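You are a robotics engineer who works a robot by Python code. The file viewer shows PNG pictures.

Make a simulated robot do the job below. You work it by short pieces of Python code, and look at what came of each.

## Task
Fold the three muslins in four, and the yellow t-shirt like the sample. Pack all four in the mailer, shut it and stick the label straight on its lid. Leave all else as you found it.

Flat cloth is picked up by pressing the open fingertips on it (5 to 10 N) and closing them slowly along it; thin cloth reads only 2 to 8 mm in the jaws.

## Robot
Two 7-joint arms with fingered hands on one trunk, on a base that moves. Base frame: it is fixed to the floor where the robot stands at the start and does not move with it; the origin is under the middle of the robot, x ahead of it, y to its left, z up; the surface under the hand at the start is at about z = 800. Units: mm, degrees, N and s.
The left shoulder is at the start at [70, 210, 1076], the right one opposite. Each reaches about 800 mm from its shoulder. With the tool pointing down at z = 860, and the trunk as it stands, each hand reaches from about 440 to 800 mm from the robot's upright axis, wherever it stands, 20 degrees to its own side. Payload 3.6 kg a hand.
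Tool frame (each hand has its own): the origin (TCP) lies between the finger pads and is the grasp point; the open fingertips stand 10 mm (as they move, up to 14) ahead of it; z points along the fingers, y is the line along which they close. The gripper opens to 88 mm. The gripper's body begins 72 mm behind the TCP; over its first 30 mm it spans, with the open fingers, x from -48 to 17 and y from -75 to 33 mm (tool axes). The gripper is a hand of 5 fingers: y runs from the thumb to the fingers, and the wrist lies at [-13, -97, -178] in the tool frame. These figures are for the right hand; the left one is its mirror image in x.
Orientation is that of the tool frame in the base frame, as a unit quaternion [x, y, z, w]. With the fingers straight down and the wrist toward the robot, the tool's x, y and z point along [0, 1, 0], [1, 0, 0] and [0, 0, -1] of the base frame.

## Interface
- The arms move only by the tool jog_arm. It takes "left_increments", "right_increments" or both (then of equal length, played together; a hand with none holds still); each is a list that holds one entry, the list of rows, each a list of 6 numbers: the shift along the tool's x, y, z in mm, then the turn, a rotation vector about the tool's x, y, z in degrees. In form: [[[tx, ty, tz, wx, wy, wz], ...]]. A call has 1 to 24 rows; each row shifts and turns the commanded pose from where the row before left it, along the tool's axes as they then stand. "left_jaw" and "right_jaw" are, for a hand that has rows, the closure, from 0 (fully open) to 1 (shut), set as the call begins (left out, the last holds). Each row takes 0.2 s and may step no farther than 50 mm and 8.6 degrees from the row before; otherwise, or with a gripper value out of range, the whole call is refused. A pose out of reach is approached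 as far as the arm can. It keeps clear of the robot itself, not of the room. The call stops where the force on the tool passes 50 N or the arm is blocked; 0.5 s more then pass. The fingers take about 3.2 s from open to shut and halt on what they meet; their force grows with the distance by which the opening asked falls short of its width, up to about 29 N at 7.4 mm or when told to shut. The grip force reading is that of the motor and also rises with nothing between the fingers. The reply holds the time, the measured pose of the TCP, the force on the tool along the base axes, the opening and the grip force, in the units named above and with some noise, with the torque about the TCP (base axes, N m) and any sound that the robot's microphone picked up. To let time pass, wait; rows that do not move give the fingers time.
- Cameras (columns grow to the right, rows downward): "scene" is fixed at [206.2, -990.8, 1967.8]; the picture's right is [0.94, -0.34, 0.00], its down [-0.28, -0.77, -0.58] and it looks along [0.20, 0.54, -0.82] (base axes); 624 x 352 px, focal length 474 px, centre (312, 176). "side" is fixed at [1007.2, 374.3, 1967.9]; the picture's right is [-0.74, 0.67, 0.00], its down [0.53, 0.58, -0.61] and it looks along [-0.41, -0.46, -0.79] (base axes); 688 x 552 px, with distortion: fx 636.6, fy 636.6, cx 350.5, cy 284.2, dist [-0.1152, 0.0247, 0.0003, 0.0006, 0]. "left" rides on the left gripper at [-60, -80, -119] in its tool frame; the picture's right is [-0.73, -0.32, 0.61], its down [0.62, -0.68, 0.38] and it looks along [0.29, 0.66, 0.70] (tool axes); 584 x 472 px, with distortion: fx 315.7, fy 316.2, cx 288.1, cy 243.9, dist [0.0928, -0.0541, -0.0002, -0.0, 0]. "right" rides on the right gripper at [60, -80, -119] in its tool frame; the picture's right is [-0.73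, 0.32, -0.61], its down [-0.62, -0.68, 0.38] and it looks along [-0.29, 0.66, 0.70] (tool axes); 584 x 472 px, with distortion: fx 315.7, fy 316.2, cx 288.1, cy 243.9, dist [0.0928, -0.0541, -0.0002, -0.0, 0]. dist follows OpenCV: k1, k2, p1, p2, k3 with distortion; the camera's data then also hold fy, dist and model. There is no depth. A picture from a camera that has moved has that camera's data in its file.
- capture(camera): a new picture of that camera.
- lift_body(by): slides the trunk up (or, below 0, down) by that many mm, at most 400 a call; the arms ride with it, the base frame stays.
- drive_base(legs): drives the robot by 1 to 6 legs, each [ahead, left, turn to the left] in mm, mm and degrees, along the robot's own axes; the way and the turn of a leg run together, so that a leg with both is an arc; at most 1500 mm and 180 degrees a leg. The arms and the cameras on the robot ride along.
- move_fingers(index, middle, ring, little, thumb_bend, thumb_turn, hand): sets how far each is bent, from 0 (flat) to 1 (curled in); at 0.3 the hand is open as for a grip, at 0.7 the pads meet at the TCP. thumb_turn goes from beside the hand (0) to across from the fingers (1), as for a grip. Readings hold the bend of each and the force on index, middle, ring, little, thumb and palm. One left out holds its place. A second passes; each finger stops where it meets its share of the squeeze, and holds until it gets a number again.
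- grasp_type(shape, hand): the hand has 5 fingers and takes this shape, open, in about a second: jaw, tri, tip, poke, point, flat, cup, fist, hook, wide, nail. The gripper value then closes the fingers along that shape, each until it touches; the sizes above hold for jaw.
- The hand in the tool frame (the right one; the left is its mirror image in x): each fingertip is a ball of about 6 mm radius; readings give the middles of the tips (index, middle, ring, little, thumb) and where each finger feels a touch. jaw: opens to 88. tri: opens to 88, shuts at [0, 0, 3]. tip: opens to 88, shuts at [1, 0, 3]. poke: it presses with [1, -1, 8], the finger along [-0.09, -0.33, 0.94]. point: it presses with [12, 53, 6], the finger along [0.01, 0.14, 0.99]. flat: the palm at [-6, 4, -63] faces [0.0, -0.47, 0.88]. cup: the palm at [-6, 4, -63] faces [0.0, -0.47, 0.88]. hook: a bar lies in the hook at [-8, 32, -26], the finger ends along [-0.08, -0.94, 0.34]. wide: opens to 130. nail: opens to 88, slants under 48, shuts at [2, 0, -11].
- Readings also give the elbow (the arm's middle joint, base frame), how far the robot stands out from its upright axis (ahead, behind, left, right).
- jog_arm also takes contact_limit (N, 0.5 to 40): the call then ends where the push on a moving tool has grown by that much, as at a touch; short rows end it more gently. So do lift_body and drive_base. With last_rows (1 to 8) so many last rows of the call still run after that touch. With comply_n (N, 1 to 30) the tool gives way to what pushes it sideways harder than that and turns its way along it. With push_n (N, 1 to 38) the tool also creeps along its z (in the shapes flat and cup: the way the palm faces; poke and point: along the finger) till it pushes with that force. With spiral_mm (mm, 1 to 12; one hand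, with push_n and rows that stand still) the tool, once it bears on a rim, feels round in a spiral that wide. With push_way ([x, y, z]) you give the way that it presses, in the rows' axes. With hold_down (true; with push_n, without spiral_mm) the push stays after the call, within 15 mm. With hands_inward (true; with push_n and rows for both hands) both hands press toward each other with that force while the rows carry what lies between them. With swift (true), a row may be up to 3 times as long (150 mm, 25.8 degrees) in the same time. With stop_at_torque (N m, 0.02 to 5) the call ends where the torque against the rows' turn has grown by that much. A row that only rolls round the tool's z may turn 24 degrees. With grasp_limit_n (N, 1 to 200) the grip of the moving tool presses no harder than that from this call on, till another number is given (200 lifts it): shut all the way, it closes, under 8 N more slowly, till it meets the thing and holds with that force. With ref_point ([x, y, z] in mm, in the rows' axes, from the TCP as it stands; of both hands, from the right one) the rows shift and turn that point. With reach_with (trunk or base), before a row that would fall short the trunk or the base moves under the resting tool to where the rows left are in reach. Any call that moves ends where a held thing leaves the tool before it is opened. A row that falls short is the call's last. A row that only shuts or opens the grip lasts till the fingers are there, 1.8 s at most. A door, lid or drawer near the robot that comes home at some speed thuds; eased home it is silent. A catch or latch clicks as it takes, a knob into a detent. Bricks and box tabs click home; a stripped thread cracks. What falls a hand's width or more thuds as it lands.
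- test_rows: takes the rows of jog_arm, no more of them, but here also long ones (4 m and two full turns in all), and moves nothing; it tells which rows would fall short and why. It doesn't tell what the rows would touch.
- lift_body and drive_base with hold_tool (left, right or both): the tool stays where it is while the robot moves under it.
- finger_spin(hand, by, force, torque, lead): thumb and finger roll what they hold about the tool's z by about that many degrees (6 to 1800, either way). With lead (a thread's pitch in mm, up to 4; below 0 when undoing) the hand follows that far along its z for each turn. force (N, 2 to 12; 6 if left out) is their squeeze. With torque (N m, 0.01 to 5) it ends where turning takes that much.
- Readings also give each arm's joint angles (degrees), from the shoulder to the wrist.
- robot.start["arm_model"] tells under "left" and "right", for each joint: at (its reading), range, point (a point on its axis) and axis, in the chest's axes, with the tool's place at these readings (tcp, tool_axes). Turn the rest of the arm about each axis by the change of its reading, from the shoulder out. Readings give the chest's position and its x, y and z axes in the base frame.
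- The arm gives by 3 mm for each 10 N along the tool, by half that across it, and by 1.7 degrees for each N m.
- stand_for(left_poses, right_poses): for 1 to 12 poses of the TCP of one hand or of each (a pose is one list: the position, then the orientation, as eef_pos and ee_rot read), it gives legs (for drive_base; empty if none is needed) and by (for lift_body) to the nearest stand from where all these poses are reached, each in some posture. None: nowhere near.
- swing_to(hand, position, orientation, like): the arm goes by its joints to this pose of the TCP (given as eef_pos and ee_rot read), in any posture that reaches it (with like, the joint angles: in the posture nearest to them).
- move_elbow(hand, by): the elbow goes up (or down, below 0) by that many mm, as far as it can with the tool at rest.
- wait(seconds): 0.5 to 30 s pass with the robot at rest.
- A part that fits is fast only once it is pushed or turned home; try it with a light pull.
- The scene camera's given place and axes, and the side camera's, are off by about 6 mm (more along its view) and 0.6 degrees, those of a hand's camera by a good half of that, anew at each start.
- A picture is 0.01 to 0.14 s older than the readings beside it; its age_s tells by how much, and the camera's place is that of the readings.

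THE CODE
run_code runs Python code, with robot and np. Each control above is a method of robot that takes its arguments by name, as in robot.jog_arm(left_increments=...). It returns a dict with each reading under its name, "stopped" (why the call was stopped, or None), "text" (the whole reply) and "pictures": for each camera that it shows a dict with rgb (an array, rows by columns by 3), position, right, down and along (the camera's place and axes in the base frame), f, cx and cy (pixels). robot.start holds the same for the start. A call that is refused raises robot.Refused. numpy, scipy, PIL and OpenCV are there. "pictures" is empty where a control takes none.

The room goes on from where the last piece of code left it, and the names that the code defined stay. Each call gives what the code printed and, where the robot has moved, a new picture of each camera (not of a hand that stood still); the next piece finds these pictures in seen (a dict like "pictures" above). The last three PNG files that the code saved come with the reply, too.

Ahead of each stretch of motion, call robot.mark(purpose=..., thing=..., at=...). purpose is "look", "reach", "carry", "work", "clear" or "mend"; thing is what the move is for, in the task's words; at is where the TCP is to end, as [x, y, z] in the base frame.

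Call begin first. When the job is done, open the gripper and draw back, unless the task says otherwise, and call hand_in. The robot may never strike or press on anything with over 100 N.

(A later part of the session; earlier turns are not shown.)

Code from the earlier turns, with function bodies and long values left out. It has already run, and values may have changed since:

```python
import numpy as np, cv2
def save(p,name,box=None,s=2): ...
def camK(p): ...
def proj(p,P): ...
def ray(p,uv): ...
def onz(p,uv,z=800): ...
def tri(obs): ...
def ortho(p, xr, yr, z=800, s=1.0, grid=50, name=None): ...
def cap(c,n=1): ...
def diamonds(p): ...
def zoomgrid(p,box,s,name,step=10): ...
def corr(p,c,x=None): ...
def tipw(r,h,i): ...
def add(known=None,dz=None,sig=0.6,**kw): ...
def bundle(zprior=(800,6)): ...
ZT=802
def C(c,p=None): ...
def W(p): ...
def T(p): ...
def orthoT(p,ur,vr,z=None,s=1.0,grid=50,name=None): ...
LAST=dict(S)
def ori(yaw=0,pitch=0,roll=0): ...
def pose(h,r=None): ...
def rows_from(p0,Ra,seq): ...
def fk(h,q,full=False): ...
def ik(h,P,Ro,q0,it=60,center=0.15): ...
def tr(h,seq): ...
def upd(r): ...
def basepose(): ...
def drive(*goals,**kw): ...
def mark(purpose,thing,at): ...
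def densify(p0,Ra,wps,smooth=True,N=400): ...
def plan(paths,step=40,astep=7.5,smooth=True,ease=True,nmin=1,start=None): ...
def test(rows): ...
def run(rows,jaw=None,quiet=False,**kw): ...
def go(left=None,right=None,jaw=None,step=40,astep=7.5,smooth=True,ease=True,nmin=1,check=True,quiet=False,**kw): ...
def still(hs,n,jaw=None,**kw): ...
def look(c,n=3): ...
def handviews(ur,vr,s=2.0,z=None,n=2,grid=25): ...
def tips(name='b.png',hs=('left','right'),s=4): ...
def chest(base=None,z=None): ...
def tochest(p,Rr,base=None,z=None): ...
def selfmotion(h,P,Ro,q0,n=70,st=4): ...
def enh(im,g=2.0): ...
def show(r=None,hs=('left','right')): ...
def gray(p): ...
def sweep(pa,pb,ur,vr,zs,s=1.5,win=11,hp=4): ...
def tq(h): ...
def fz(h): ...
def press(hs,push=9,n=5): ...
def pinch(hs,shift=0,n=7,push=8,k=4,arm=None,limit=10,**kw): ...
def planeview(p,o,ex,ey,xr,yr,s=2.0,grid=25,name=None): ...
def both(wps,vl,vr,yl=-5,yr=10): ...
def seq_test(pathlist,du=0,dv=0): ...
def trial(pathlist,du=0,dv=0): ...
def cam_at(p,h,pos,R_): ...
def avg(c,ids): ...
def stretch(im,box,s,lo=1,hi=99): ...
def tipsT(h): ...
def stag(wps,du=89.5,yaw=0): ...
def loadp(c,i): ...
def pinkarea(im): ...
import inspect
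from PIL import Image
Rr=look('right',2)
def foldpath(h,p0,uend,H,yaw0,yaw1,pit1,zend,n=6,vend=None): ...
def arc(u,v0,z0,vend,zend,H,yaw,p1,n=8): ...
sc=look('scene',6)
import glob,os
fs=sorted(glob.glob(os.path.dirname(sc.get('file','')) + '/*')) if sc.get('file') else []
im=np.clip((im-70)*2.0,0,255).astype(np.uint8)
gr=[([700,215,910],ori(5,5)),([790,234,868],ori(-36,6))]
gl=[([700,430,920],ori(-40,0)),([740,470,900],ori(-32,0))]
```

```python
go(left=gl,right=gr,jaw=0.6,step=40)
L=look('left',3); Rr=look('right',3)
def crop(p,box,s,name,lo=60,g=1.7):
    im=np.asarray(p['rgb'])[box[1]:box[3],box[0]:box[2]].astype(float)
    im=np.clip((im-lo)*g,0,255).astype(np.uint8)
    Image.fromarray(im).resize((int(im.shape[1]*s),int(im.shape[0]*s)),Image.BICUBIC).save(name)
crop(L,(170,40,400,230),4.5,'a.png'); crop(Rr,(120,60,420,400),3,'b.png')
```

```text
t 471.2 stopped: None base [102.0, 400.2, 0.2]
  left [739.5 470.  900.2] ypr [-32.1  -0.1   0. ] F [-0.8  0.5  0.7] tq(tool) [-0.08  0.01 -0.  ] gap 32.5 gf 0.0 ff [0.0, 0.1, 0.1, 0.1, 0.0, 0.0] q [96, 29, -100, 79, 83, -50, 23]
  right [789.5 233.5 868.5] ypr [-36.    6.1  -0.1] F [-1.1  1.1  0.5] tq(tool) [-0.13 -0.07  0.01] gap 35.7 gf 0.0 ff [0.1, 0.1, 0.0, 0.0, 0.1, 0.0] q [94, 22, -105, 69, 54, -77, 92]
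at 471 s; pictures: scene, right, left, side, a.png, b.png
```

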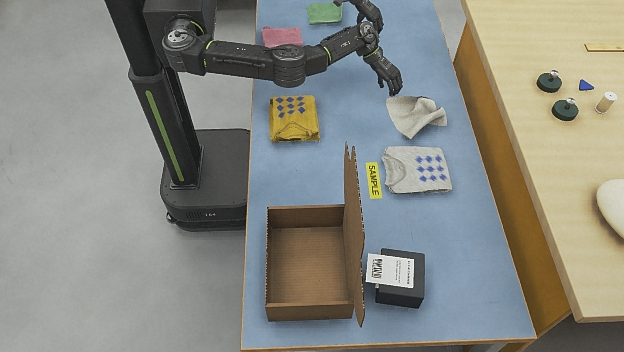

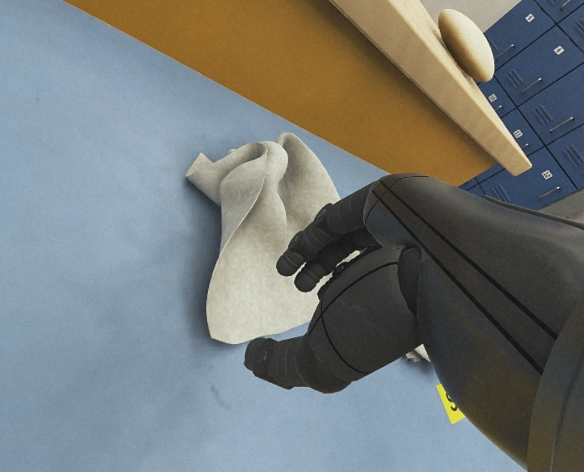

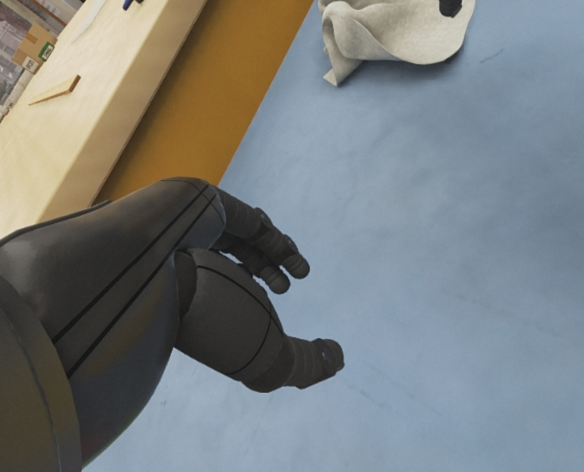

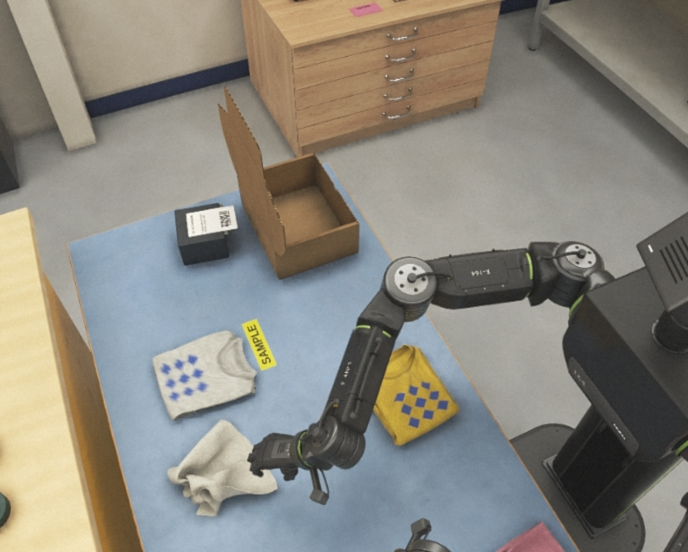

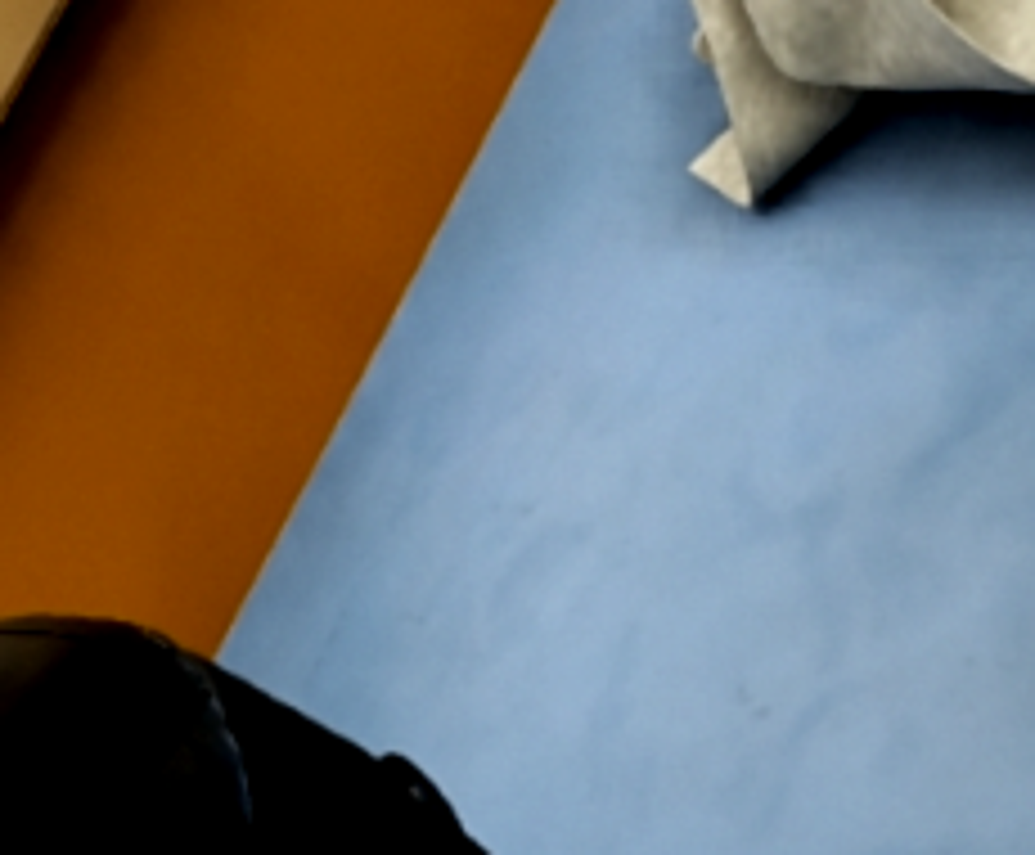

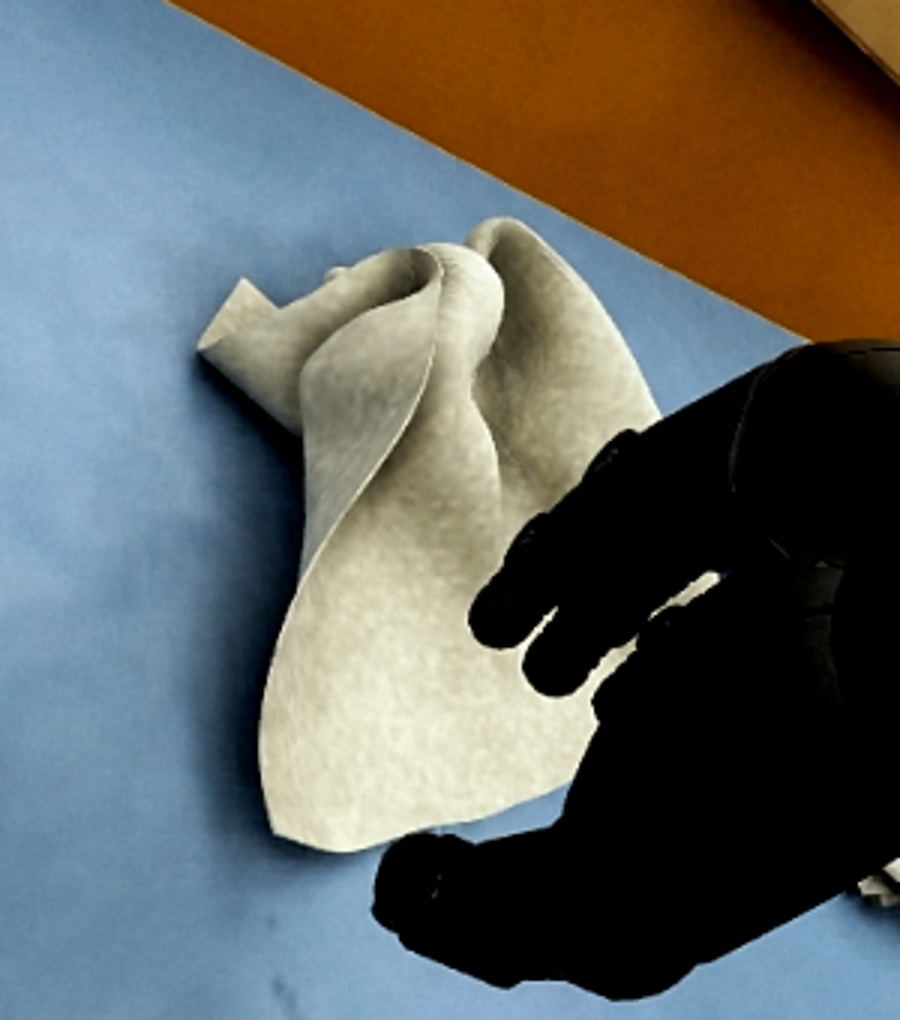

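```python
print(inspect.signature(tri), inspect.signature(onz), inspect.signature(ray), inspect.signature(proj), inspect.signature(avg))
sd=look('side',4)
def TT(p): return np.round(T(np.array(p,float)),1)
for z in (803,810,817,824):
    print(z, TT(onz(Rr,211,337.7,z)), TT(onz(sd,155+858/7,410+548/7,z)))
print('D', TT(onz(Rr,120+244/3,60+277/3,803)), TT(onz(sd,155+290/7,410+738/7,803)), TT(onz(L,170+688/4.5,40+168/4.5,803)))
```

```text
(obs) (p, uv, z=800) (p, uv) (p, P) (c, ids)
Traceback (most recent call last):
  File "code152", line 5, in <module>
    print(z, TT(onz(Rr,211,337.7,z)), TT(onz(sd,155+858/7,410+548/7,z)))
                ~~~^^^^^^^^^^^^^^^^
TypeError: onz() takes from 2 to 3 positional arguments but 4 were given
at 471 s; pictures: none, as the robot has not moved
```

```python
for z in (803,810,817,824):
    print(z, TT(onz(Rr,(211,337.7),z)), TT(onz(sd,(155+858/7,410+548/7),z)))
print('D', TT(onz(Rr,(120+244/3,60+277/3),803)), TT(onz(sd,(155+290/7,410+738/7),803)), TT(onz(L,(170+688/4.5,40+168/4.5),803)))
orthoT(Rr,(760,860),(170,270),810,8,10,'a.png')
```

```text
803 [[790.4 232.4 803. ]] [[787.6 231.5 803. ]]
810 [[788.8 236.5 810. ]] [[788. 234. 810.]]
817 [[787.2 240.5 817. ]] [[788.3 236.6 817. ]]
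824 [[785.6 244.6 824. ]] [[788.7 239.2 824. ]]
D [[941.3 220.5 803. ]] [[942.7 219.5 803. ]] [[939.9 222.4 803. ]]
at 471 s; pictures: a.png
```

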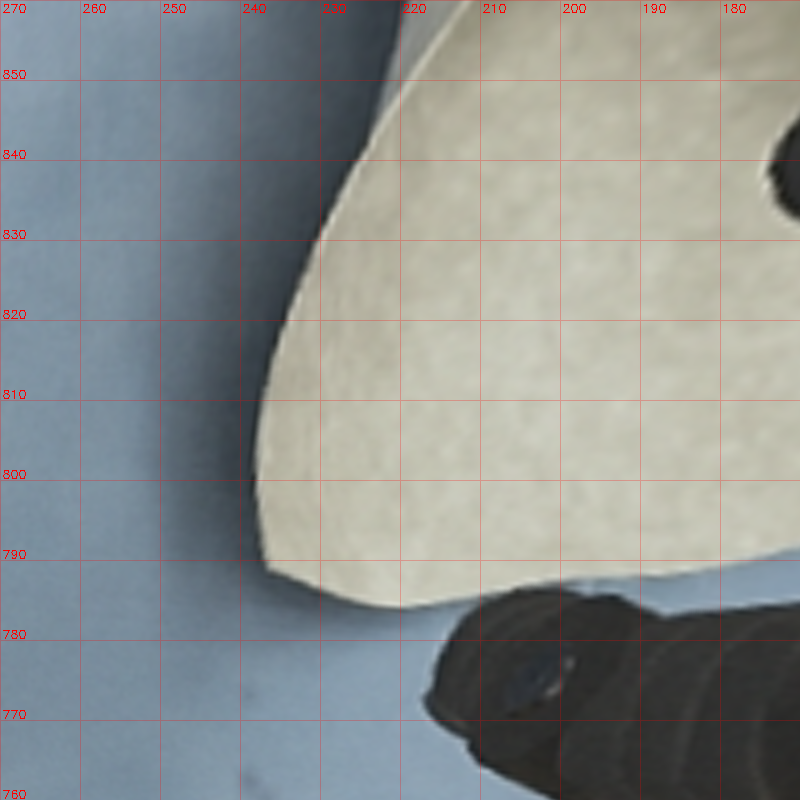

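```python
go(right=[([797,227,840],ori(-44,1)),([797,227,817],ori(-45,0))],step=25,quiet=True)
a=press(['right'],9)
pinch(['right'],shift=6,push=9,n=10,limit=13,arm=a)
tips('b.png',('right',))
```

```text
t 473.9 stopped: None base [101.9, 400.2, 0.2]
  right [797.4 226.7 810.7] ypr [-45.1   0.5   0.2] F [-1.4 -0.5 10.8] tq(tool) [-0.26  0.06 -0.06] gap 35.0 gf 0.1 ff [0.1, 0.0, 0.0, 0.0, 1.3, 0.0] q [90, 15, -111, 53, 63, -72, 94]
right push 11.3 arm toward fingers 12.3 half span 23.5
t 476.2 stopped: None base [102.0, 400.2, 0.2]
  right [802.  223.  810.2] ypr [-45.    0.1   0.2] F [0.1 1.7 7.8] tq(tool) [-0.28 -0.04  0.03] gap 0.0 gf 13.1 ff [0.0, 0.1, 0.0, 0.0, 0.0, 0.1] q [90, 14, -110, 51, 64, -71, 92]
at 476 s; pictures: scene, right, side, b.png
```

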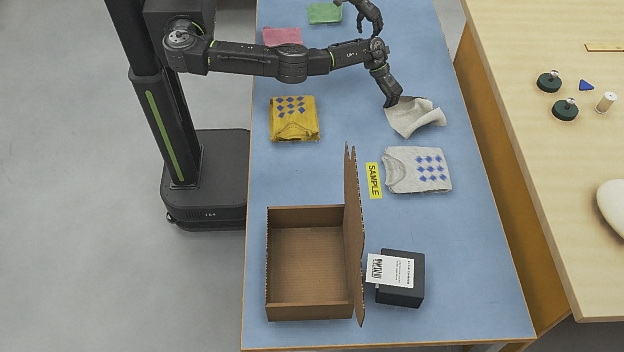

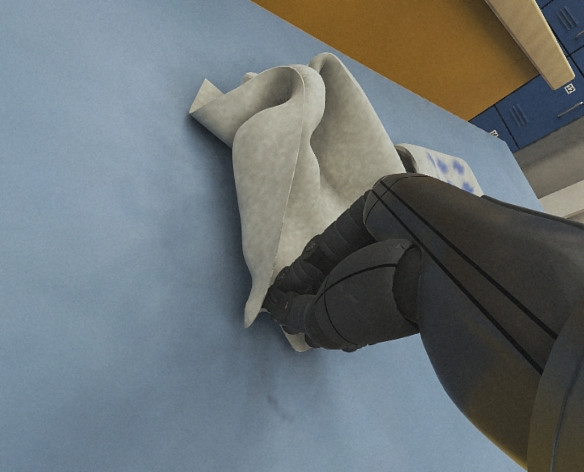

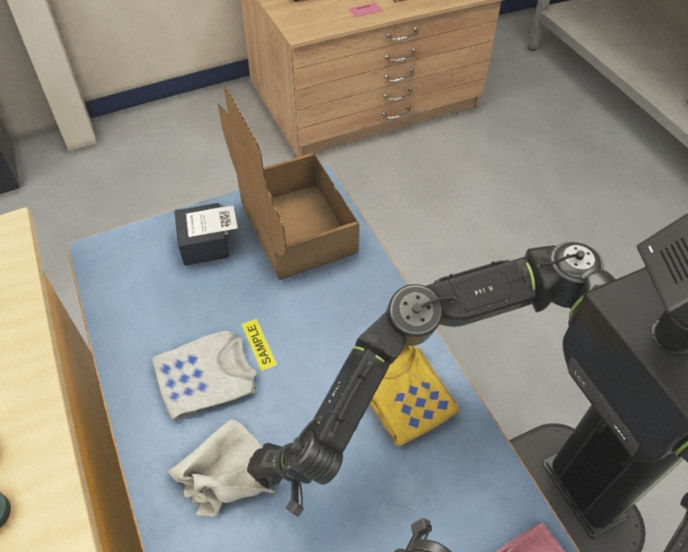

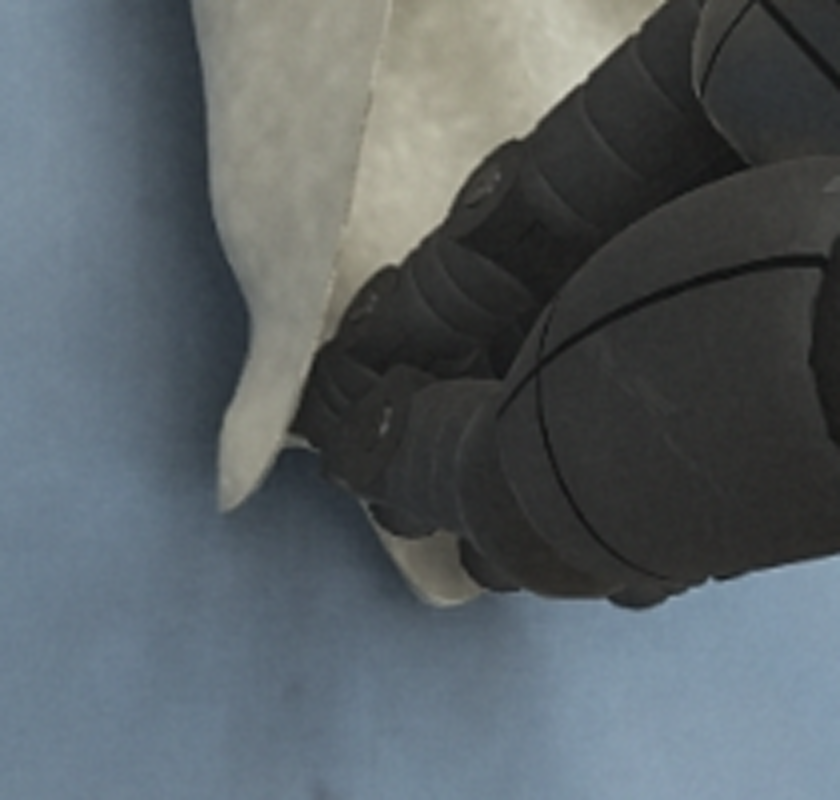

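```python
mark('carry','white muslin',[610,310,840])
go(right=[([795,240,828],ori(-42)),([755,315,838],ori(-22))],left=[([735,540,900],ori(-35))],step=25)
tips('b.png',('right',))
```

```text
t 478.9 stopped: None base [102.0, 400.2, 0.2]
  left [734.9 539.7 900.2] ypr [-34.9   0.1  -0.1] F [-0.3  0.4  0.6] tq(tool) [-0.01  0.01  0.01] gap 32.5 gf 0.0 ff [0.1, 0.0, 0.0, 0.1, 0.0, 0.1] q [96, 39, -99, 82, 89, -49, 10]
  right [754.3 315.  834.1] ypr [-22.2   0.1  -0. ] F [-0.9  0.6 -0.6] tq(tool) [-0.18 -0.03  0.05] gap 0.0 gf 3.1 ff [0.0, 0.1, 0.0, 0.1, 0.0, 0.0] q [95, 17, -110, 74, 61, -69, 90]
at 479 s; pictures: scene, right, left, side, b.png
```

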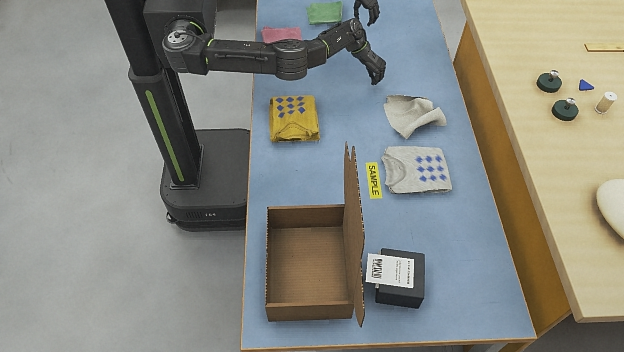

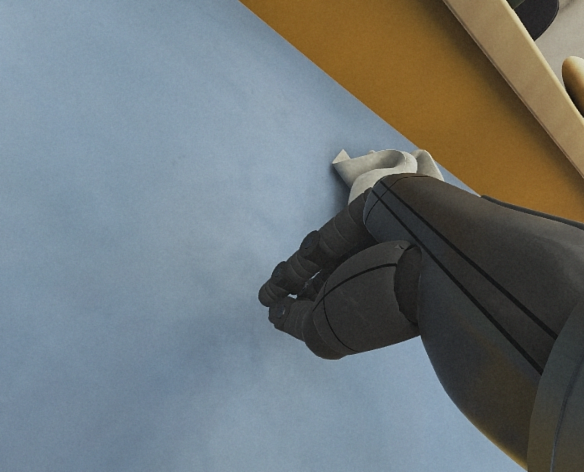

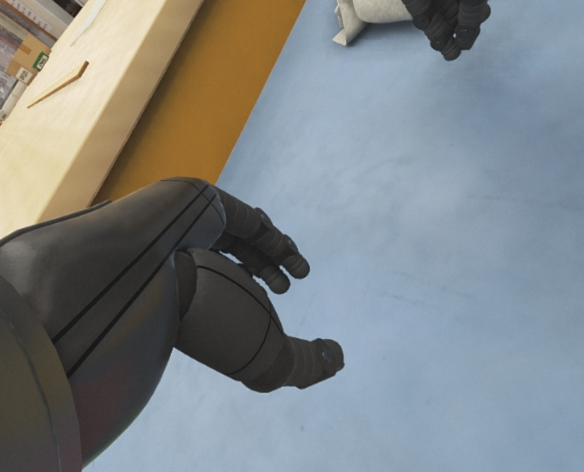

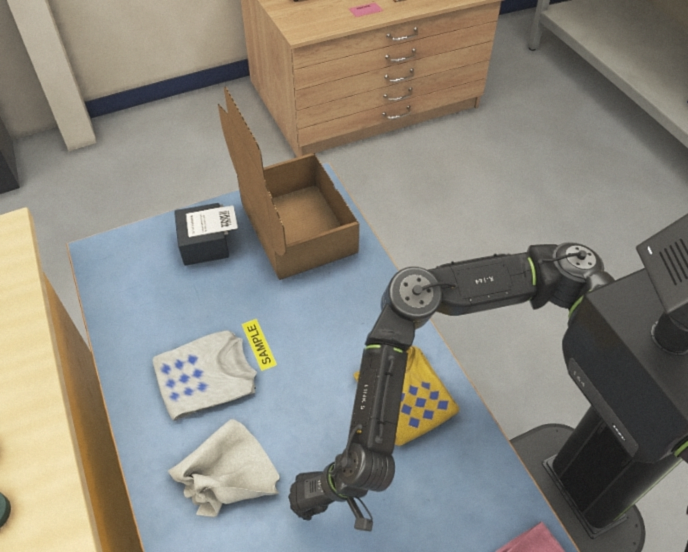

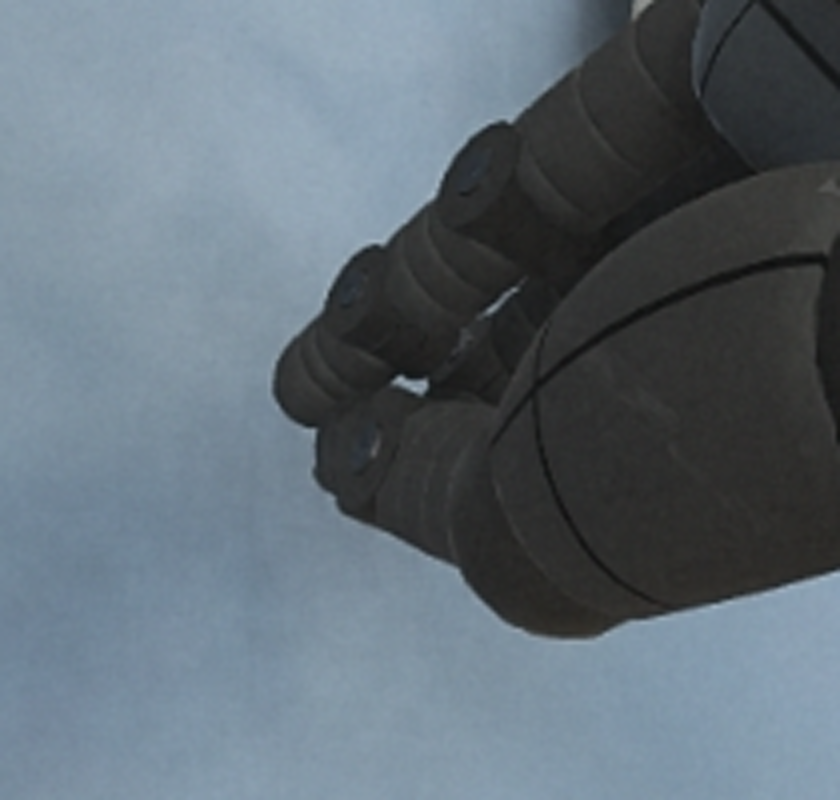

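```python
sc=look('scene',5); sd=look('side',5)
orthoT(sc,(740,1010),(10,290),ZT+5,3.2,25,'a.png');orthoT(sd,(740,1010),(10,290),ZT+5,3.2,25,'b.png')
print(LAST['right_bend'],LAST['right_fingertips'])
```

```text
[0.7, 0.71, 0.71, 0.71, 0.72, 1.0] [[5.7, 3.1, 4.2], [-10.7, 0.6, 2.7], [-24.3, 2.1, 0.1], [-35.2, 4.1, -10.7], [-1.2, -2.2, 0.1]]
at 479 s; pictures: a.png, b.png
```

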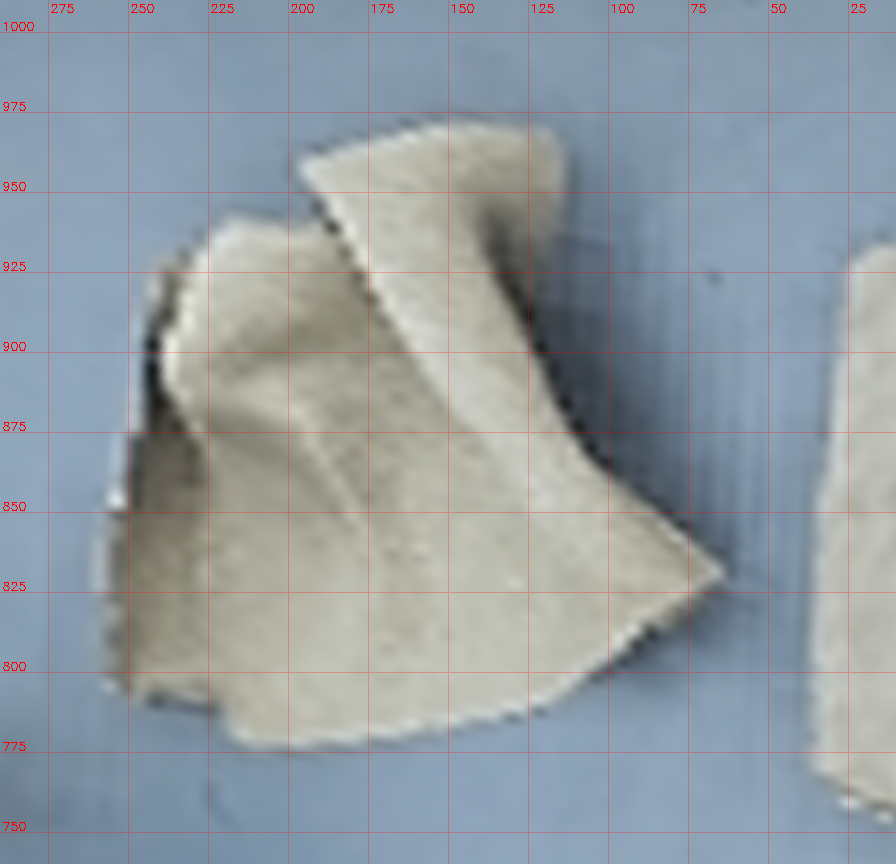

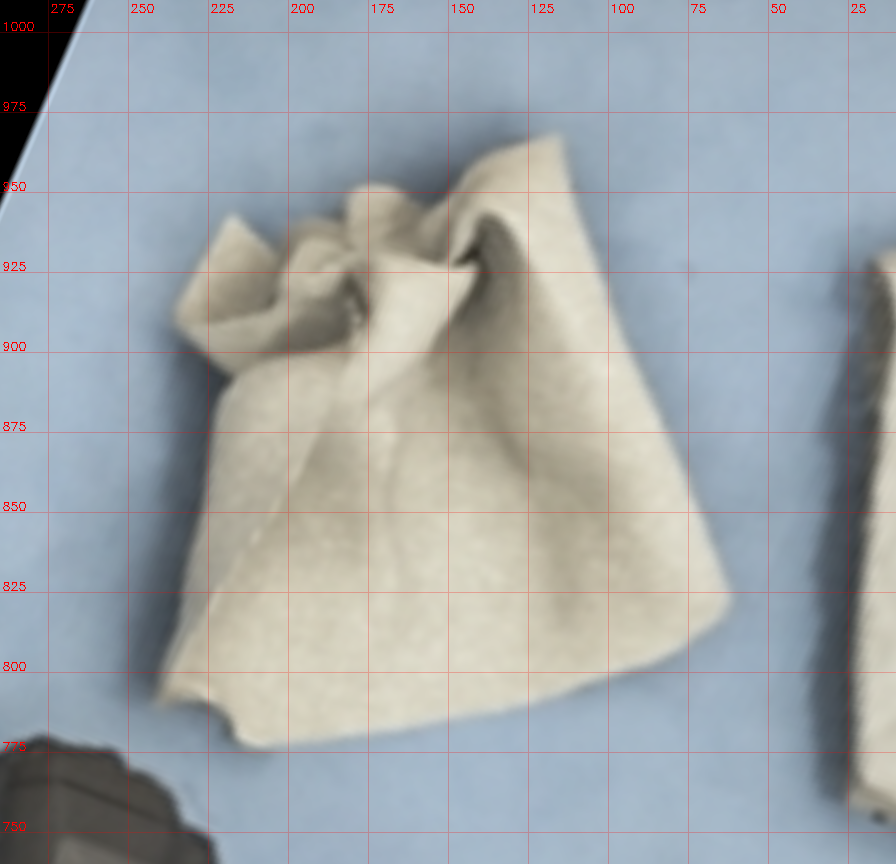

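```python
for yw in (-75,-62):
    gr=[([780,275,865],ori(-45)),([808,236,850],ori(yw)),([808,236,812],ori(yw))]
    trial([{'right':gr}])
```

```text
right hand would fall short: row 2, 3 (row 2: joint 6 at its end (1 is at the shoulder); short by 11.0 mm and 6.0 degrees; no clear posture reaches the last pose from here; it does with the base 100.0 mm ahead and 0.0 to the left; it does with the tool turned by [20.0, -22.0, 0.0] degrees about the base axes; with reach_with the robot looks for a place from which the rows are in reach)
right fingertips at the last pose, as now bent (base frame): [[847.0, -23.0, 808.0], [831.0, -21.0, 809.0], [817.0, -21.0, 812.0], [806.0, -22.0, 823.0], [840.0, -18.0, 812.0]]
every row is in reach
right fingertips at the last pose, as now bent (base frame): [[848.0, -22.0, 808.0], [831.0, -23.0, 809.0], [818.0, -26.0, 812.0], [807.0, -30.0, 823.0], [840.0, -18.0, 812.0]]
at 479 s; pictures: scene, side
```

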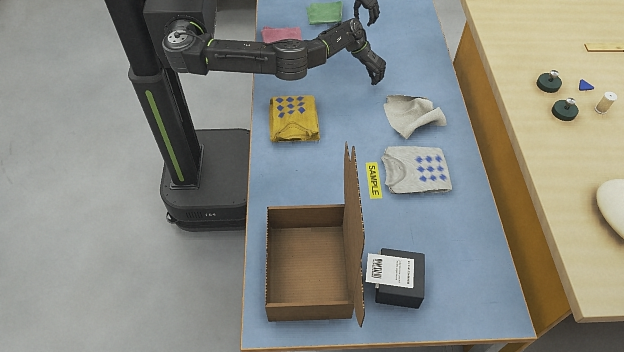

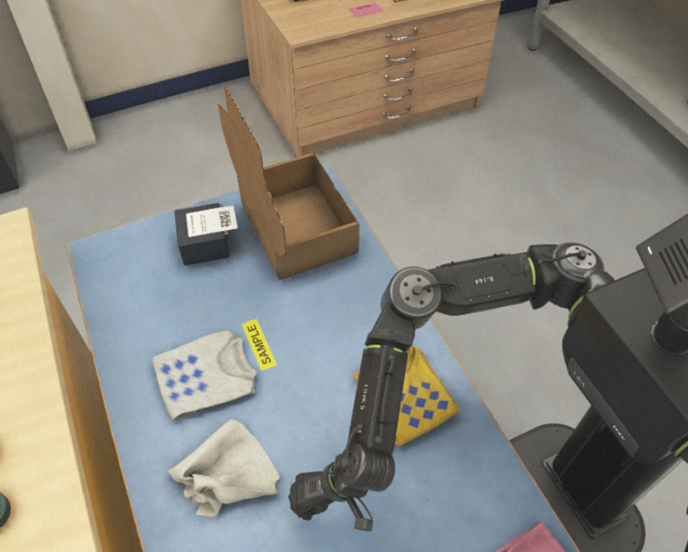

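```python
mark('mend','white muslin',[811,234,812])
go(right=[([782,275,864],ori(-45)),([809,237,852],ori(-62)),([811,234,818],ori(-62))],jaw=0.58,step=22)
tips('b.png',('right',))
```

```text
t 481.3 stopped: None base [101.9, 400.2, 0.2]
  right [813.  234.3 817.4] ypr [-61.8   0.2  -0.2] F [-1.1  0.5 -0.5] tq(tool) [-0.15  0.09 -0.05] gap 36.0 gf 0.2 ff [0.1, 0.1, 0.0, 0.1, 0.0, 0.0] q [86, -4, -115, 18, 74, -77, 91]
at 481 s; pictures: scene, right, side, b.png
```

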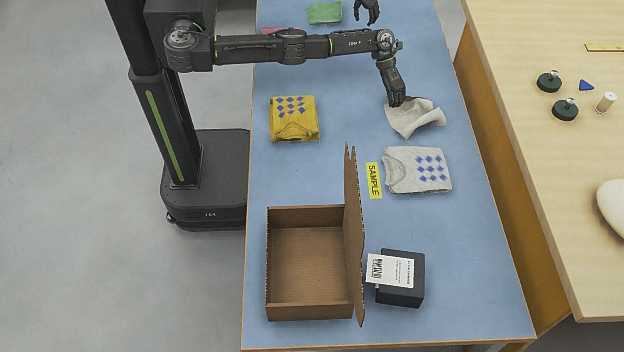

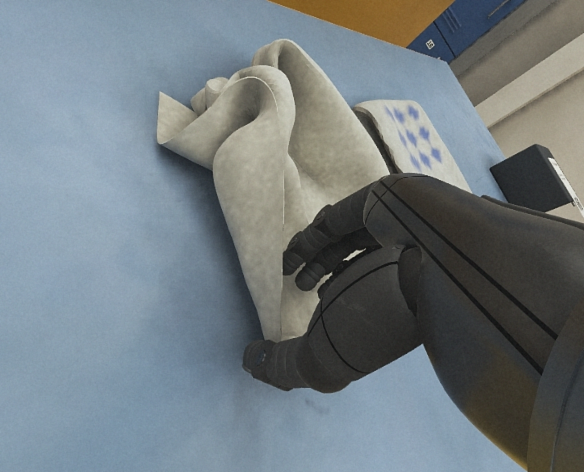

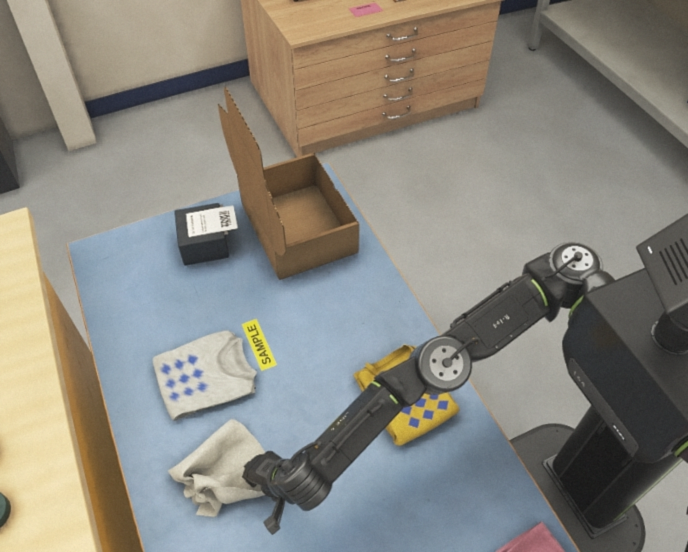

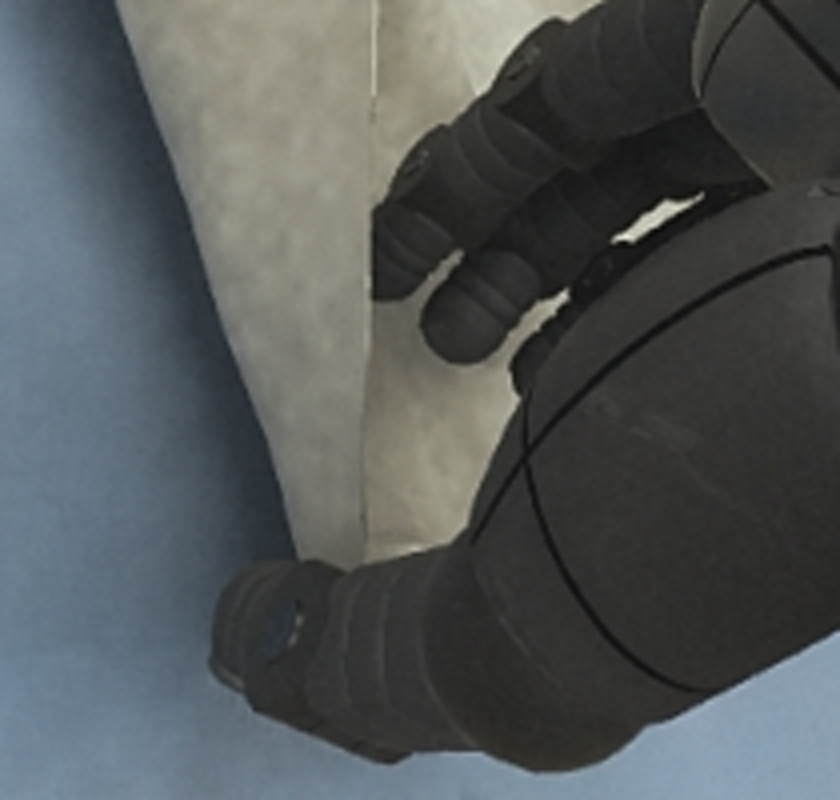

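```python
rows={'right':[[0,0,1.5,0,0,0]]*2+[[0]*6]*7}
run(rows,jaw=1,grasp_limit_n=13)
tips('b.png',('right',))
```

```text
t 483.7 stopped: None base [101.9, 400.1, 0.2]
  right [813.  234.3 815.4] ypr [-61.8   0.2  -0.2] F [-1.1 -0.8  2.8] tq(tool) [ 0.    0.03 -0.06] gap 0.0 gf 12.6 ff [0.1, 0.0, 0.0, 0.0, 0.1, 0.0] q [84, -7, -116, 10, 76, -75, 87]
at 484 s; pictures: scene, right, side, b.png
```

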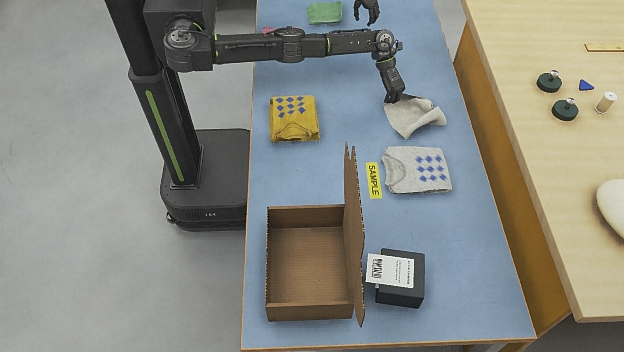

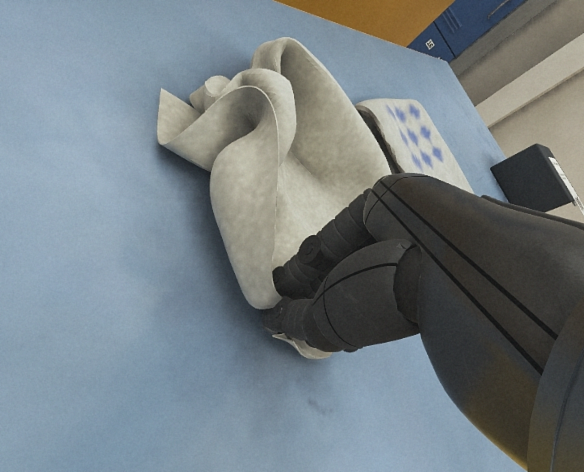

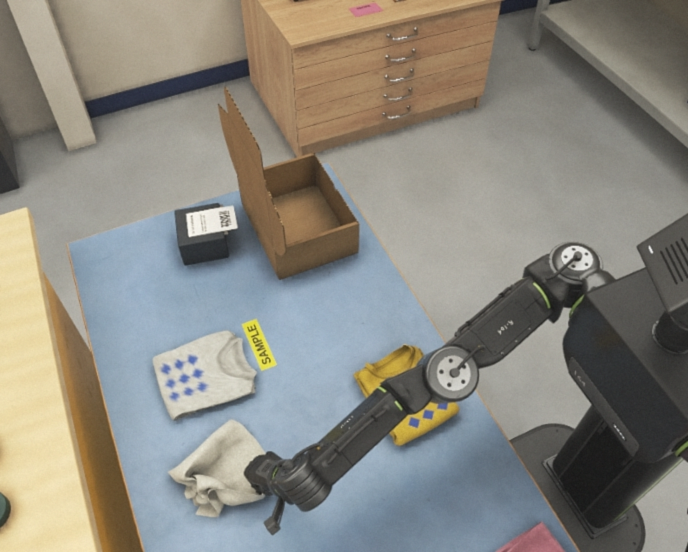

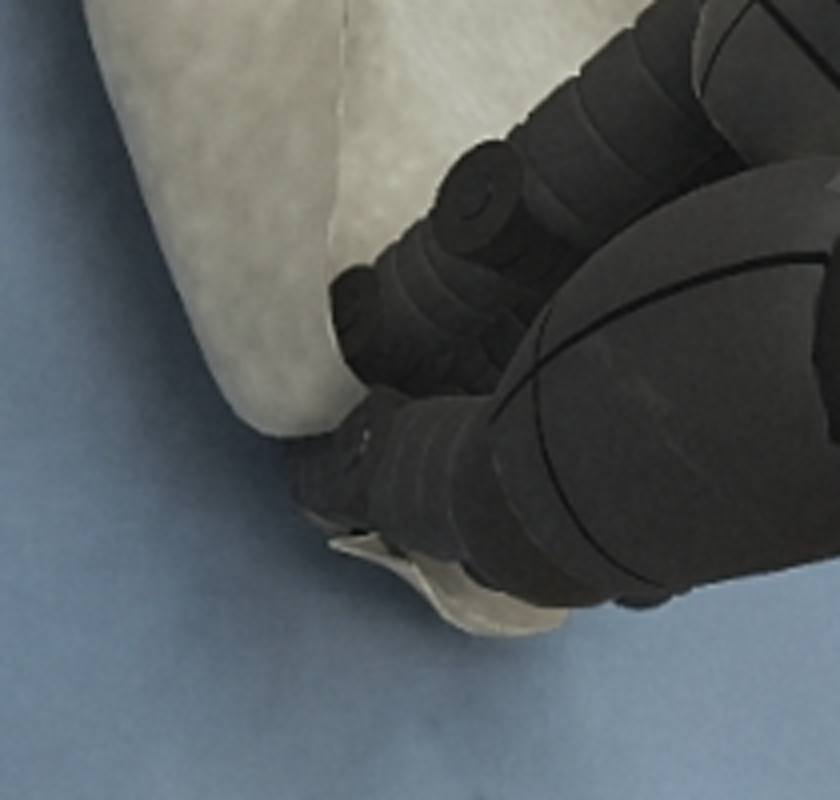

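```python
mark('carry','white muslin',[610,320,840])
go(right=[([803,255,832],ori(-55)),([768,325,838],ori(-35)),([715,368,838],ori(-12))],step=28)
tips('b.png',('right',))
```

```text
t 486.0 stopped: None base [101.9, 400.2, 0.2]
  right [712.9 367.5 838.4] ypr [-12.    0.1   0.1] F [-0.1  0.2  0.1] tq(tool) [ 0.01 -0.03  0.02] gap 0.0 gf 13.6 ff [0.0, 0.0, 0.0, 0.0, 0.0, 0.0] q [99, 16, -113, 85, 61, -67, 93]
at 486 s; pictures: scene, right, side, b.png
```

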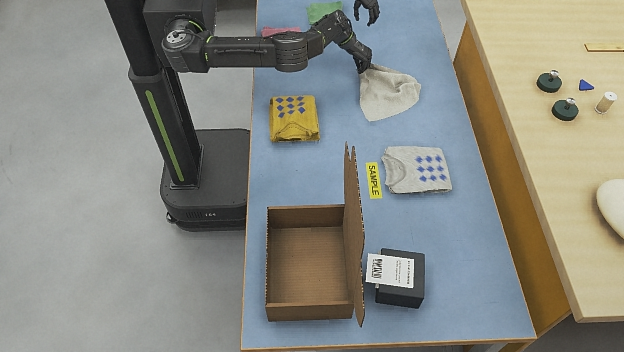

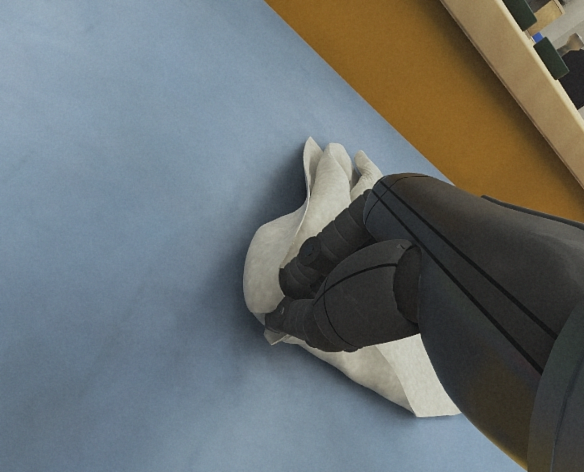

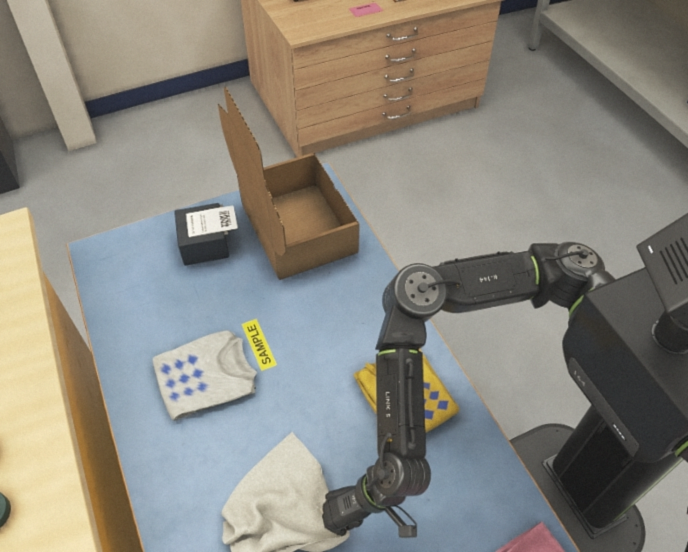

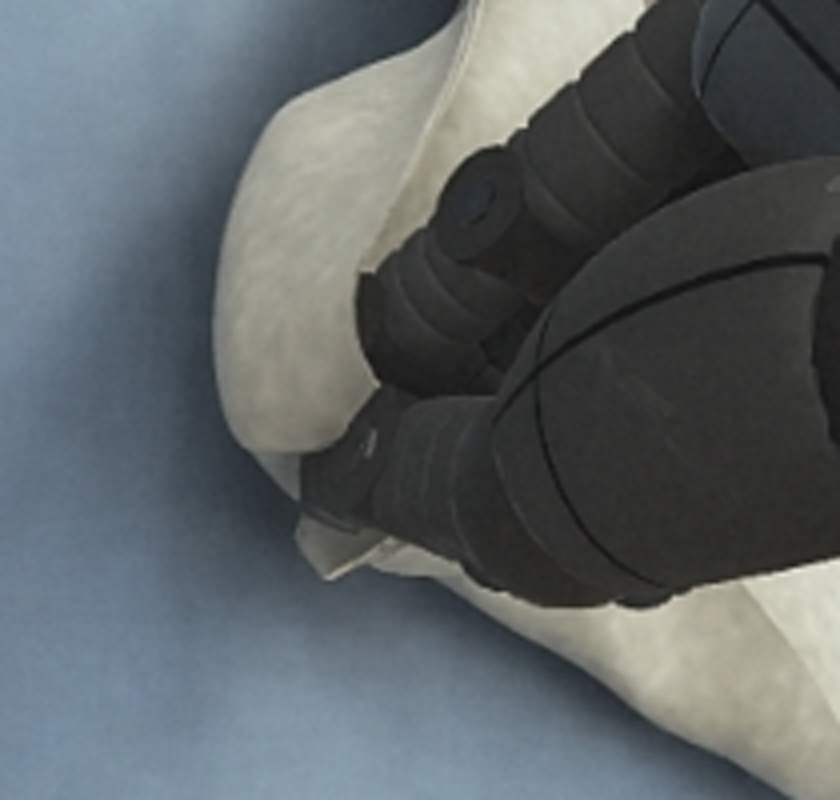

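```python
sc=look('scene',5); sd=look('side',5)
orthoT(sc,(660,960),(90,410),ZT+3,3,25,'a.png');orthoT(sd,(660,960),(90,410),ZT+3,3,25,'b.png')
L=look('left',3); save(L,'c.png',(200,0,584,200),2.6)
```

```text
at 487 s; pictures: a.png, b.png, c.png
```

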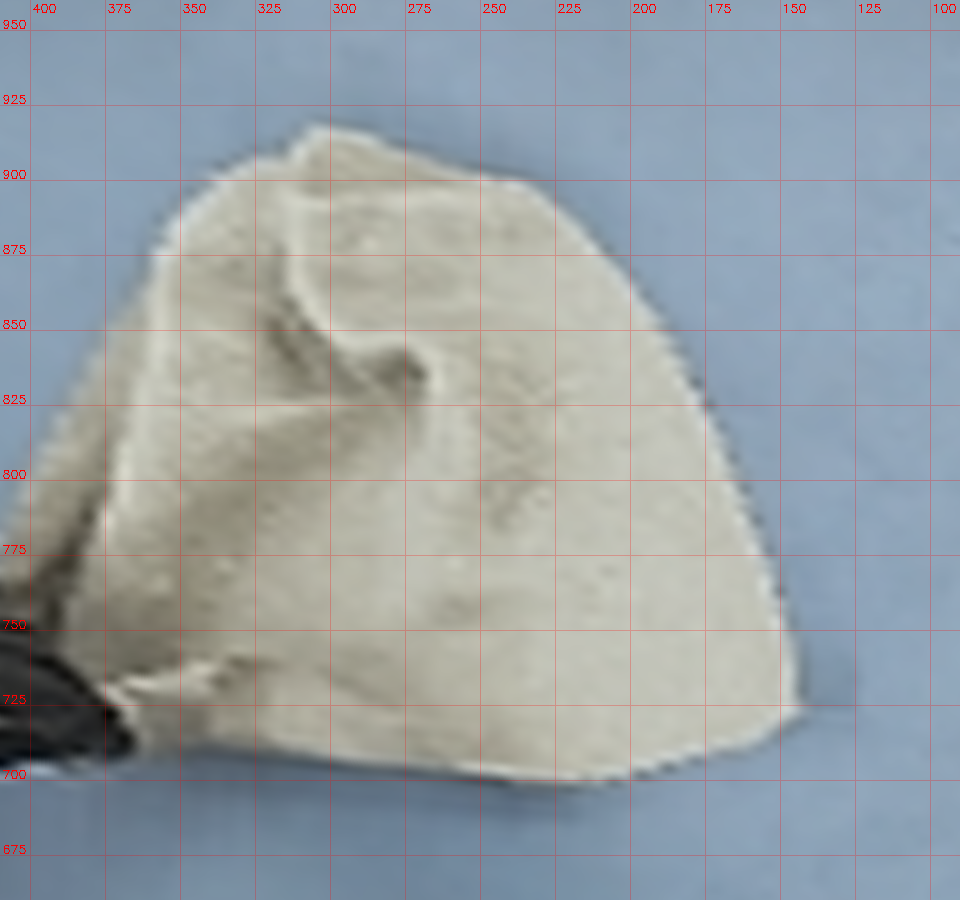

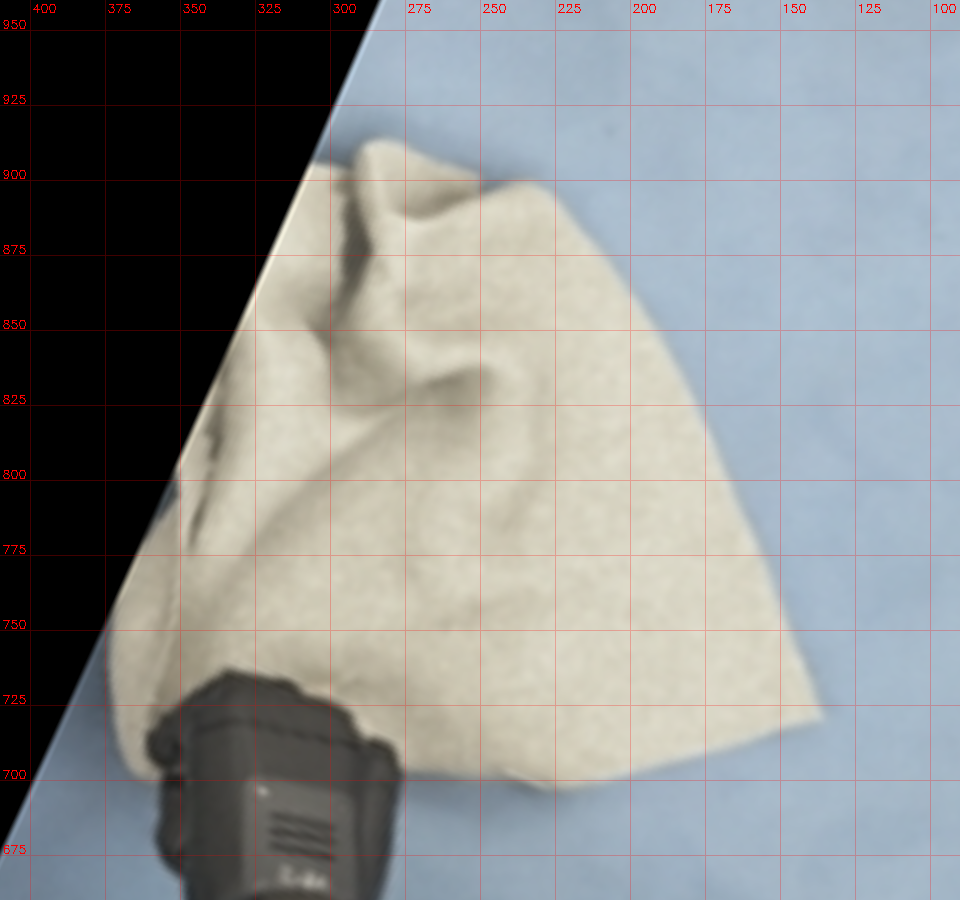

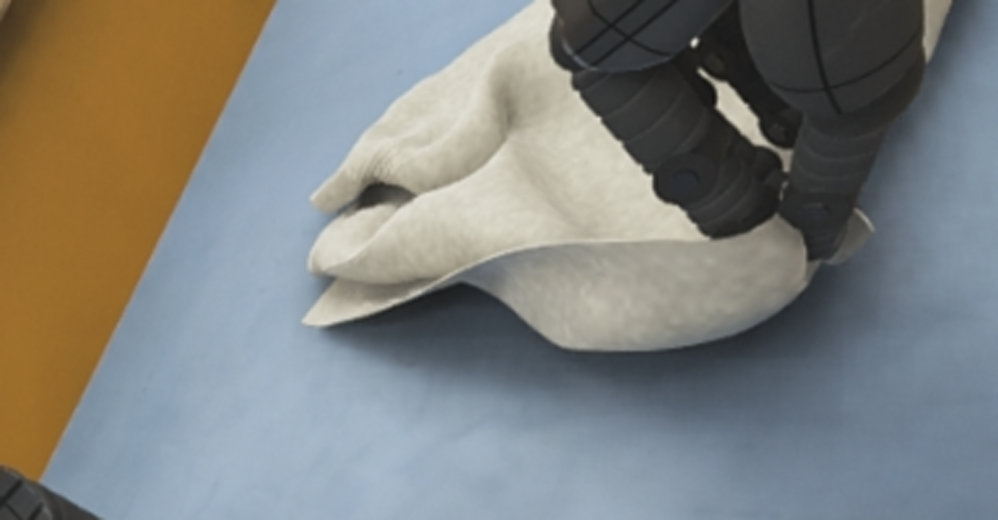

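```python
go(right=[([665,378,848],ori(5)),([610,358,856],ori(22)),([562,322,858],ori(38))],left=[([742,500,895],ori(-45))],step=28)
sc=look('scene',4); L=look('left',3); Rr=look('right',3)
orthoT(sc,(520,880),(130,490),ZT+3,2.6,25,'a.png')
save(L,'b.png',(200,0,584,330),2.6)
```

```text
t 489.1 stopped: None base [102.0, 400.2, 0.2]
  left [742.  499.  894.6] ypr [-45.1   0.1   0.1] F [-0.5  0.4  0. ] tq(tool) [-0.04 -0.   -0.01] gap 32.5 gf 0.0 ff [0.0, 0.0, 0.0, 0.0, 0.0, 0.0] q [93, 32, -95, 75, 95, -50, -4]
  right [561.6 322.  857.4] ypr [38.1  0.1  0.3] F [-0.5  1.7 -0.6] tq(tool) [ 0.04 -0.19  0.11] gap 0.0 gf 13.1 ff [0.1, 0.0, 0.0, 0.1, 0.0, 0.1] q [109, 45, -120, 125, 59, -44, 58]
at 489 s; pictures: scene, right, left, side, a.png, b.png
```

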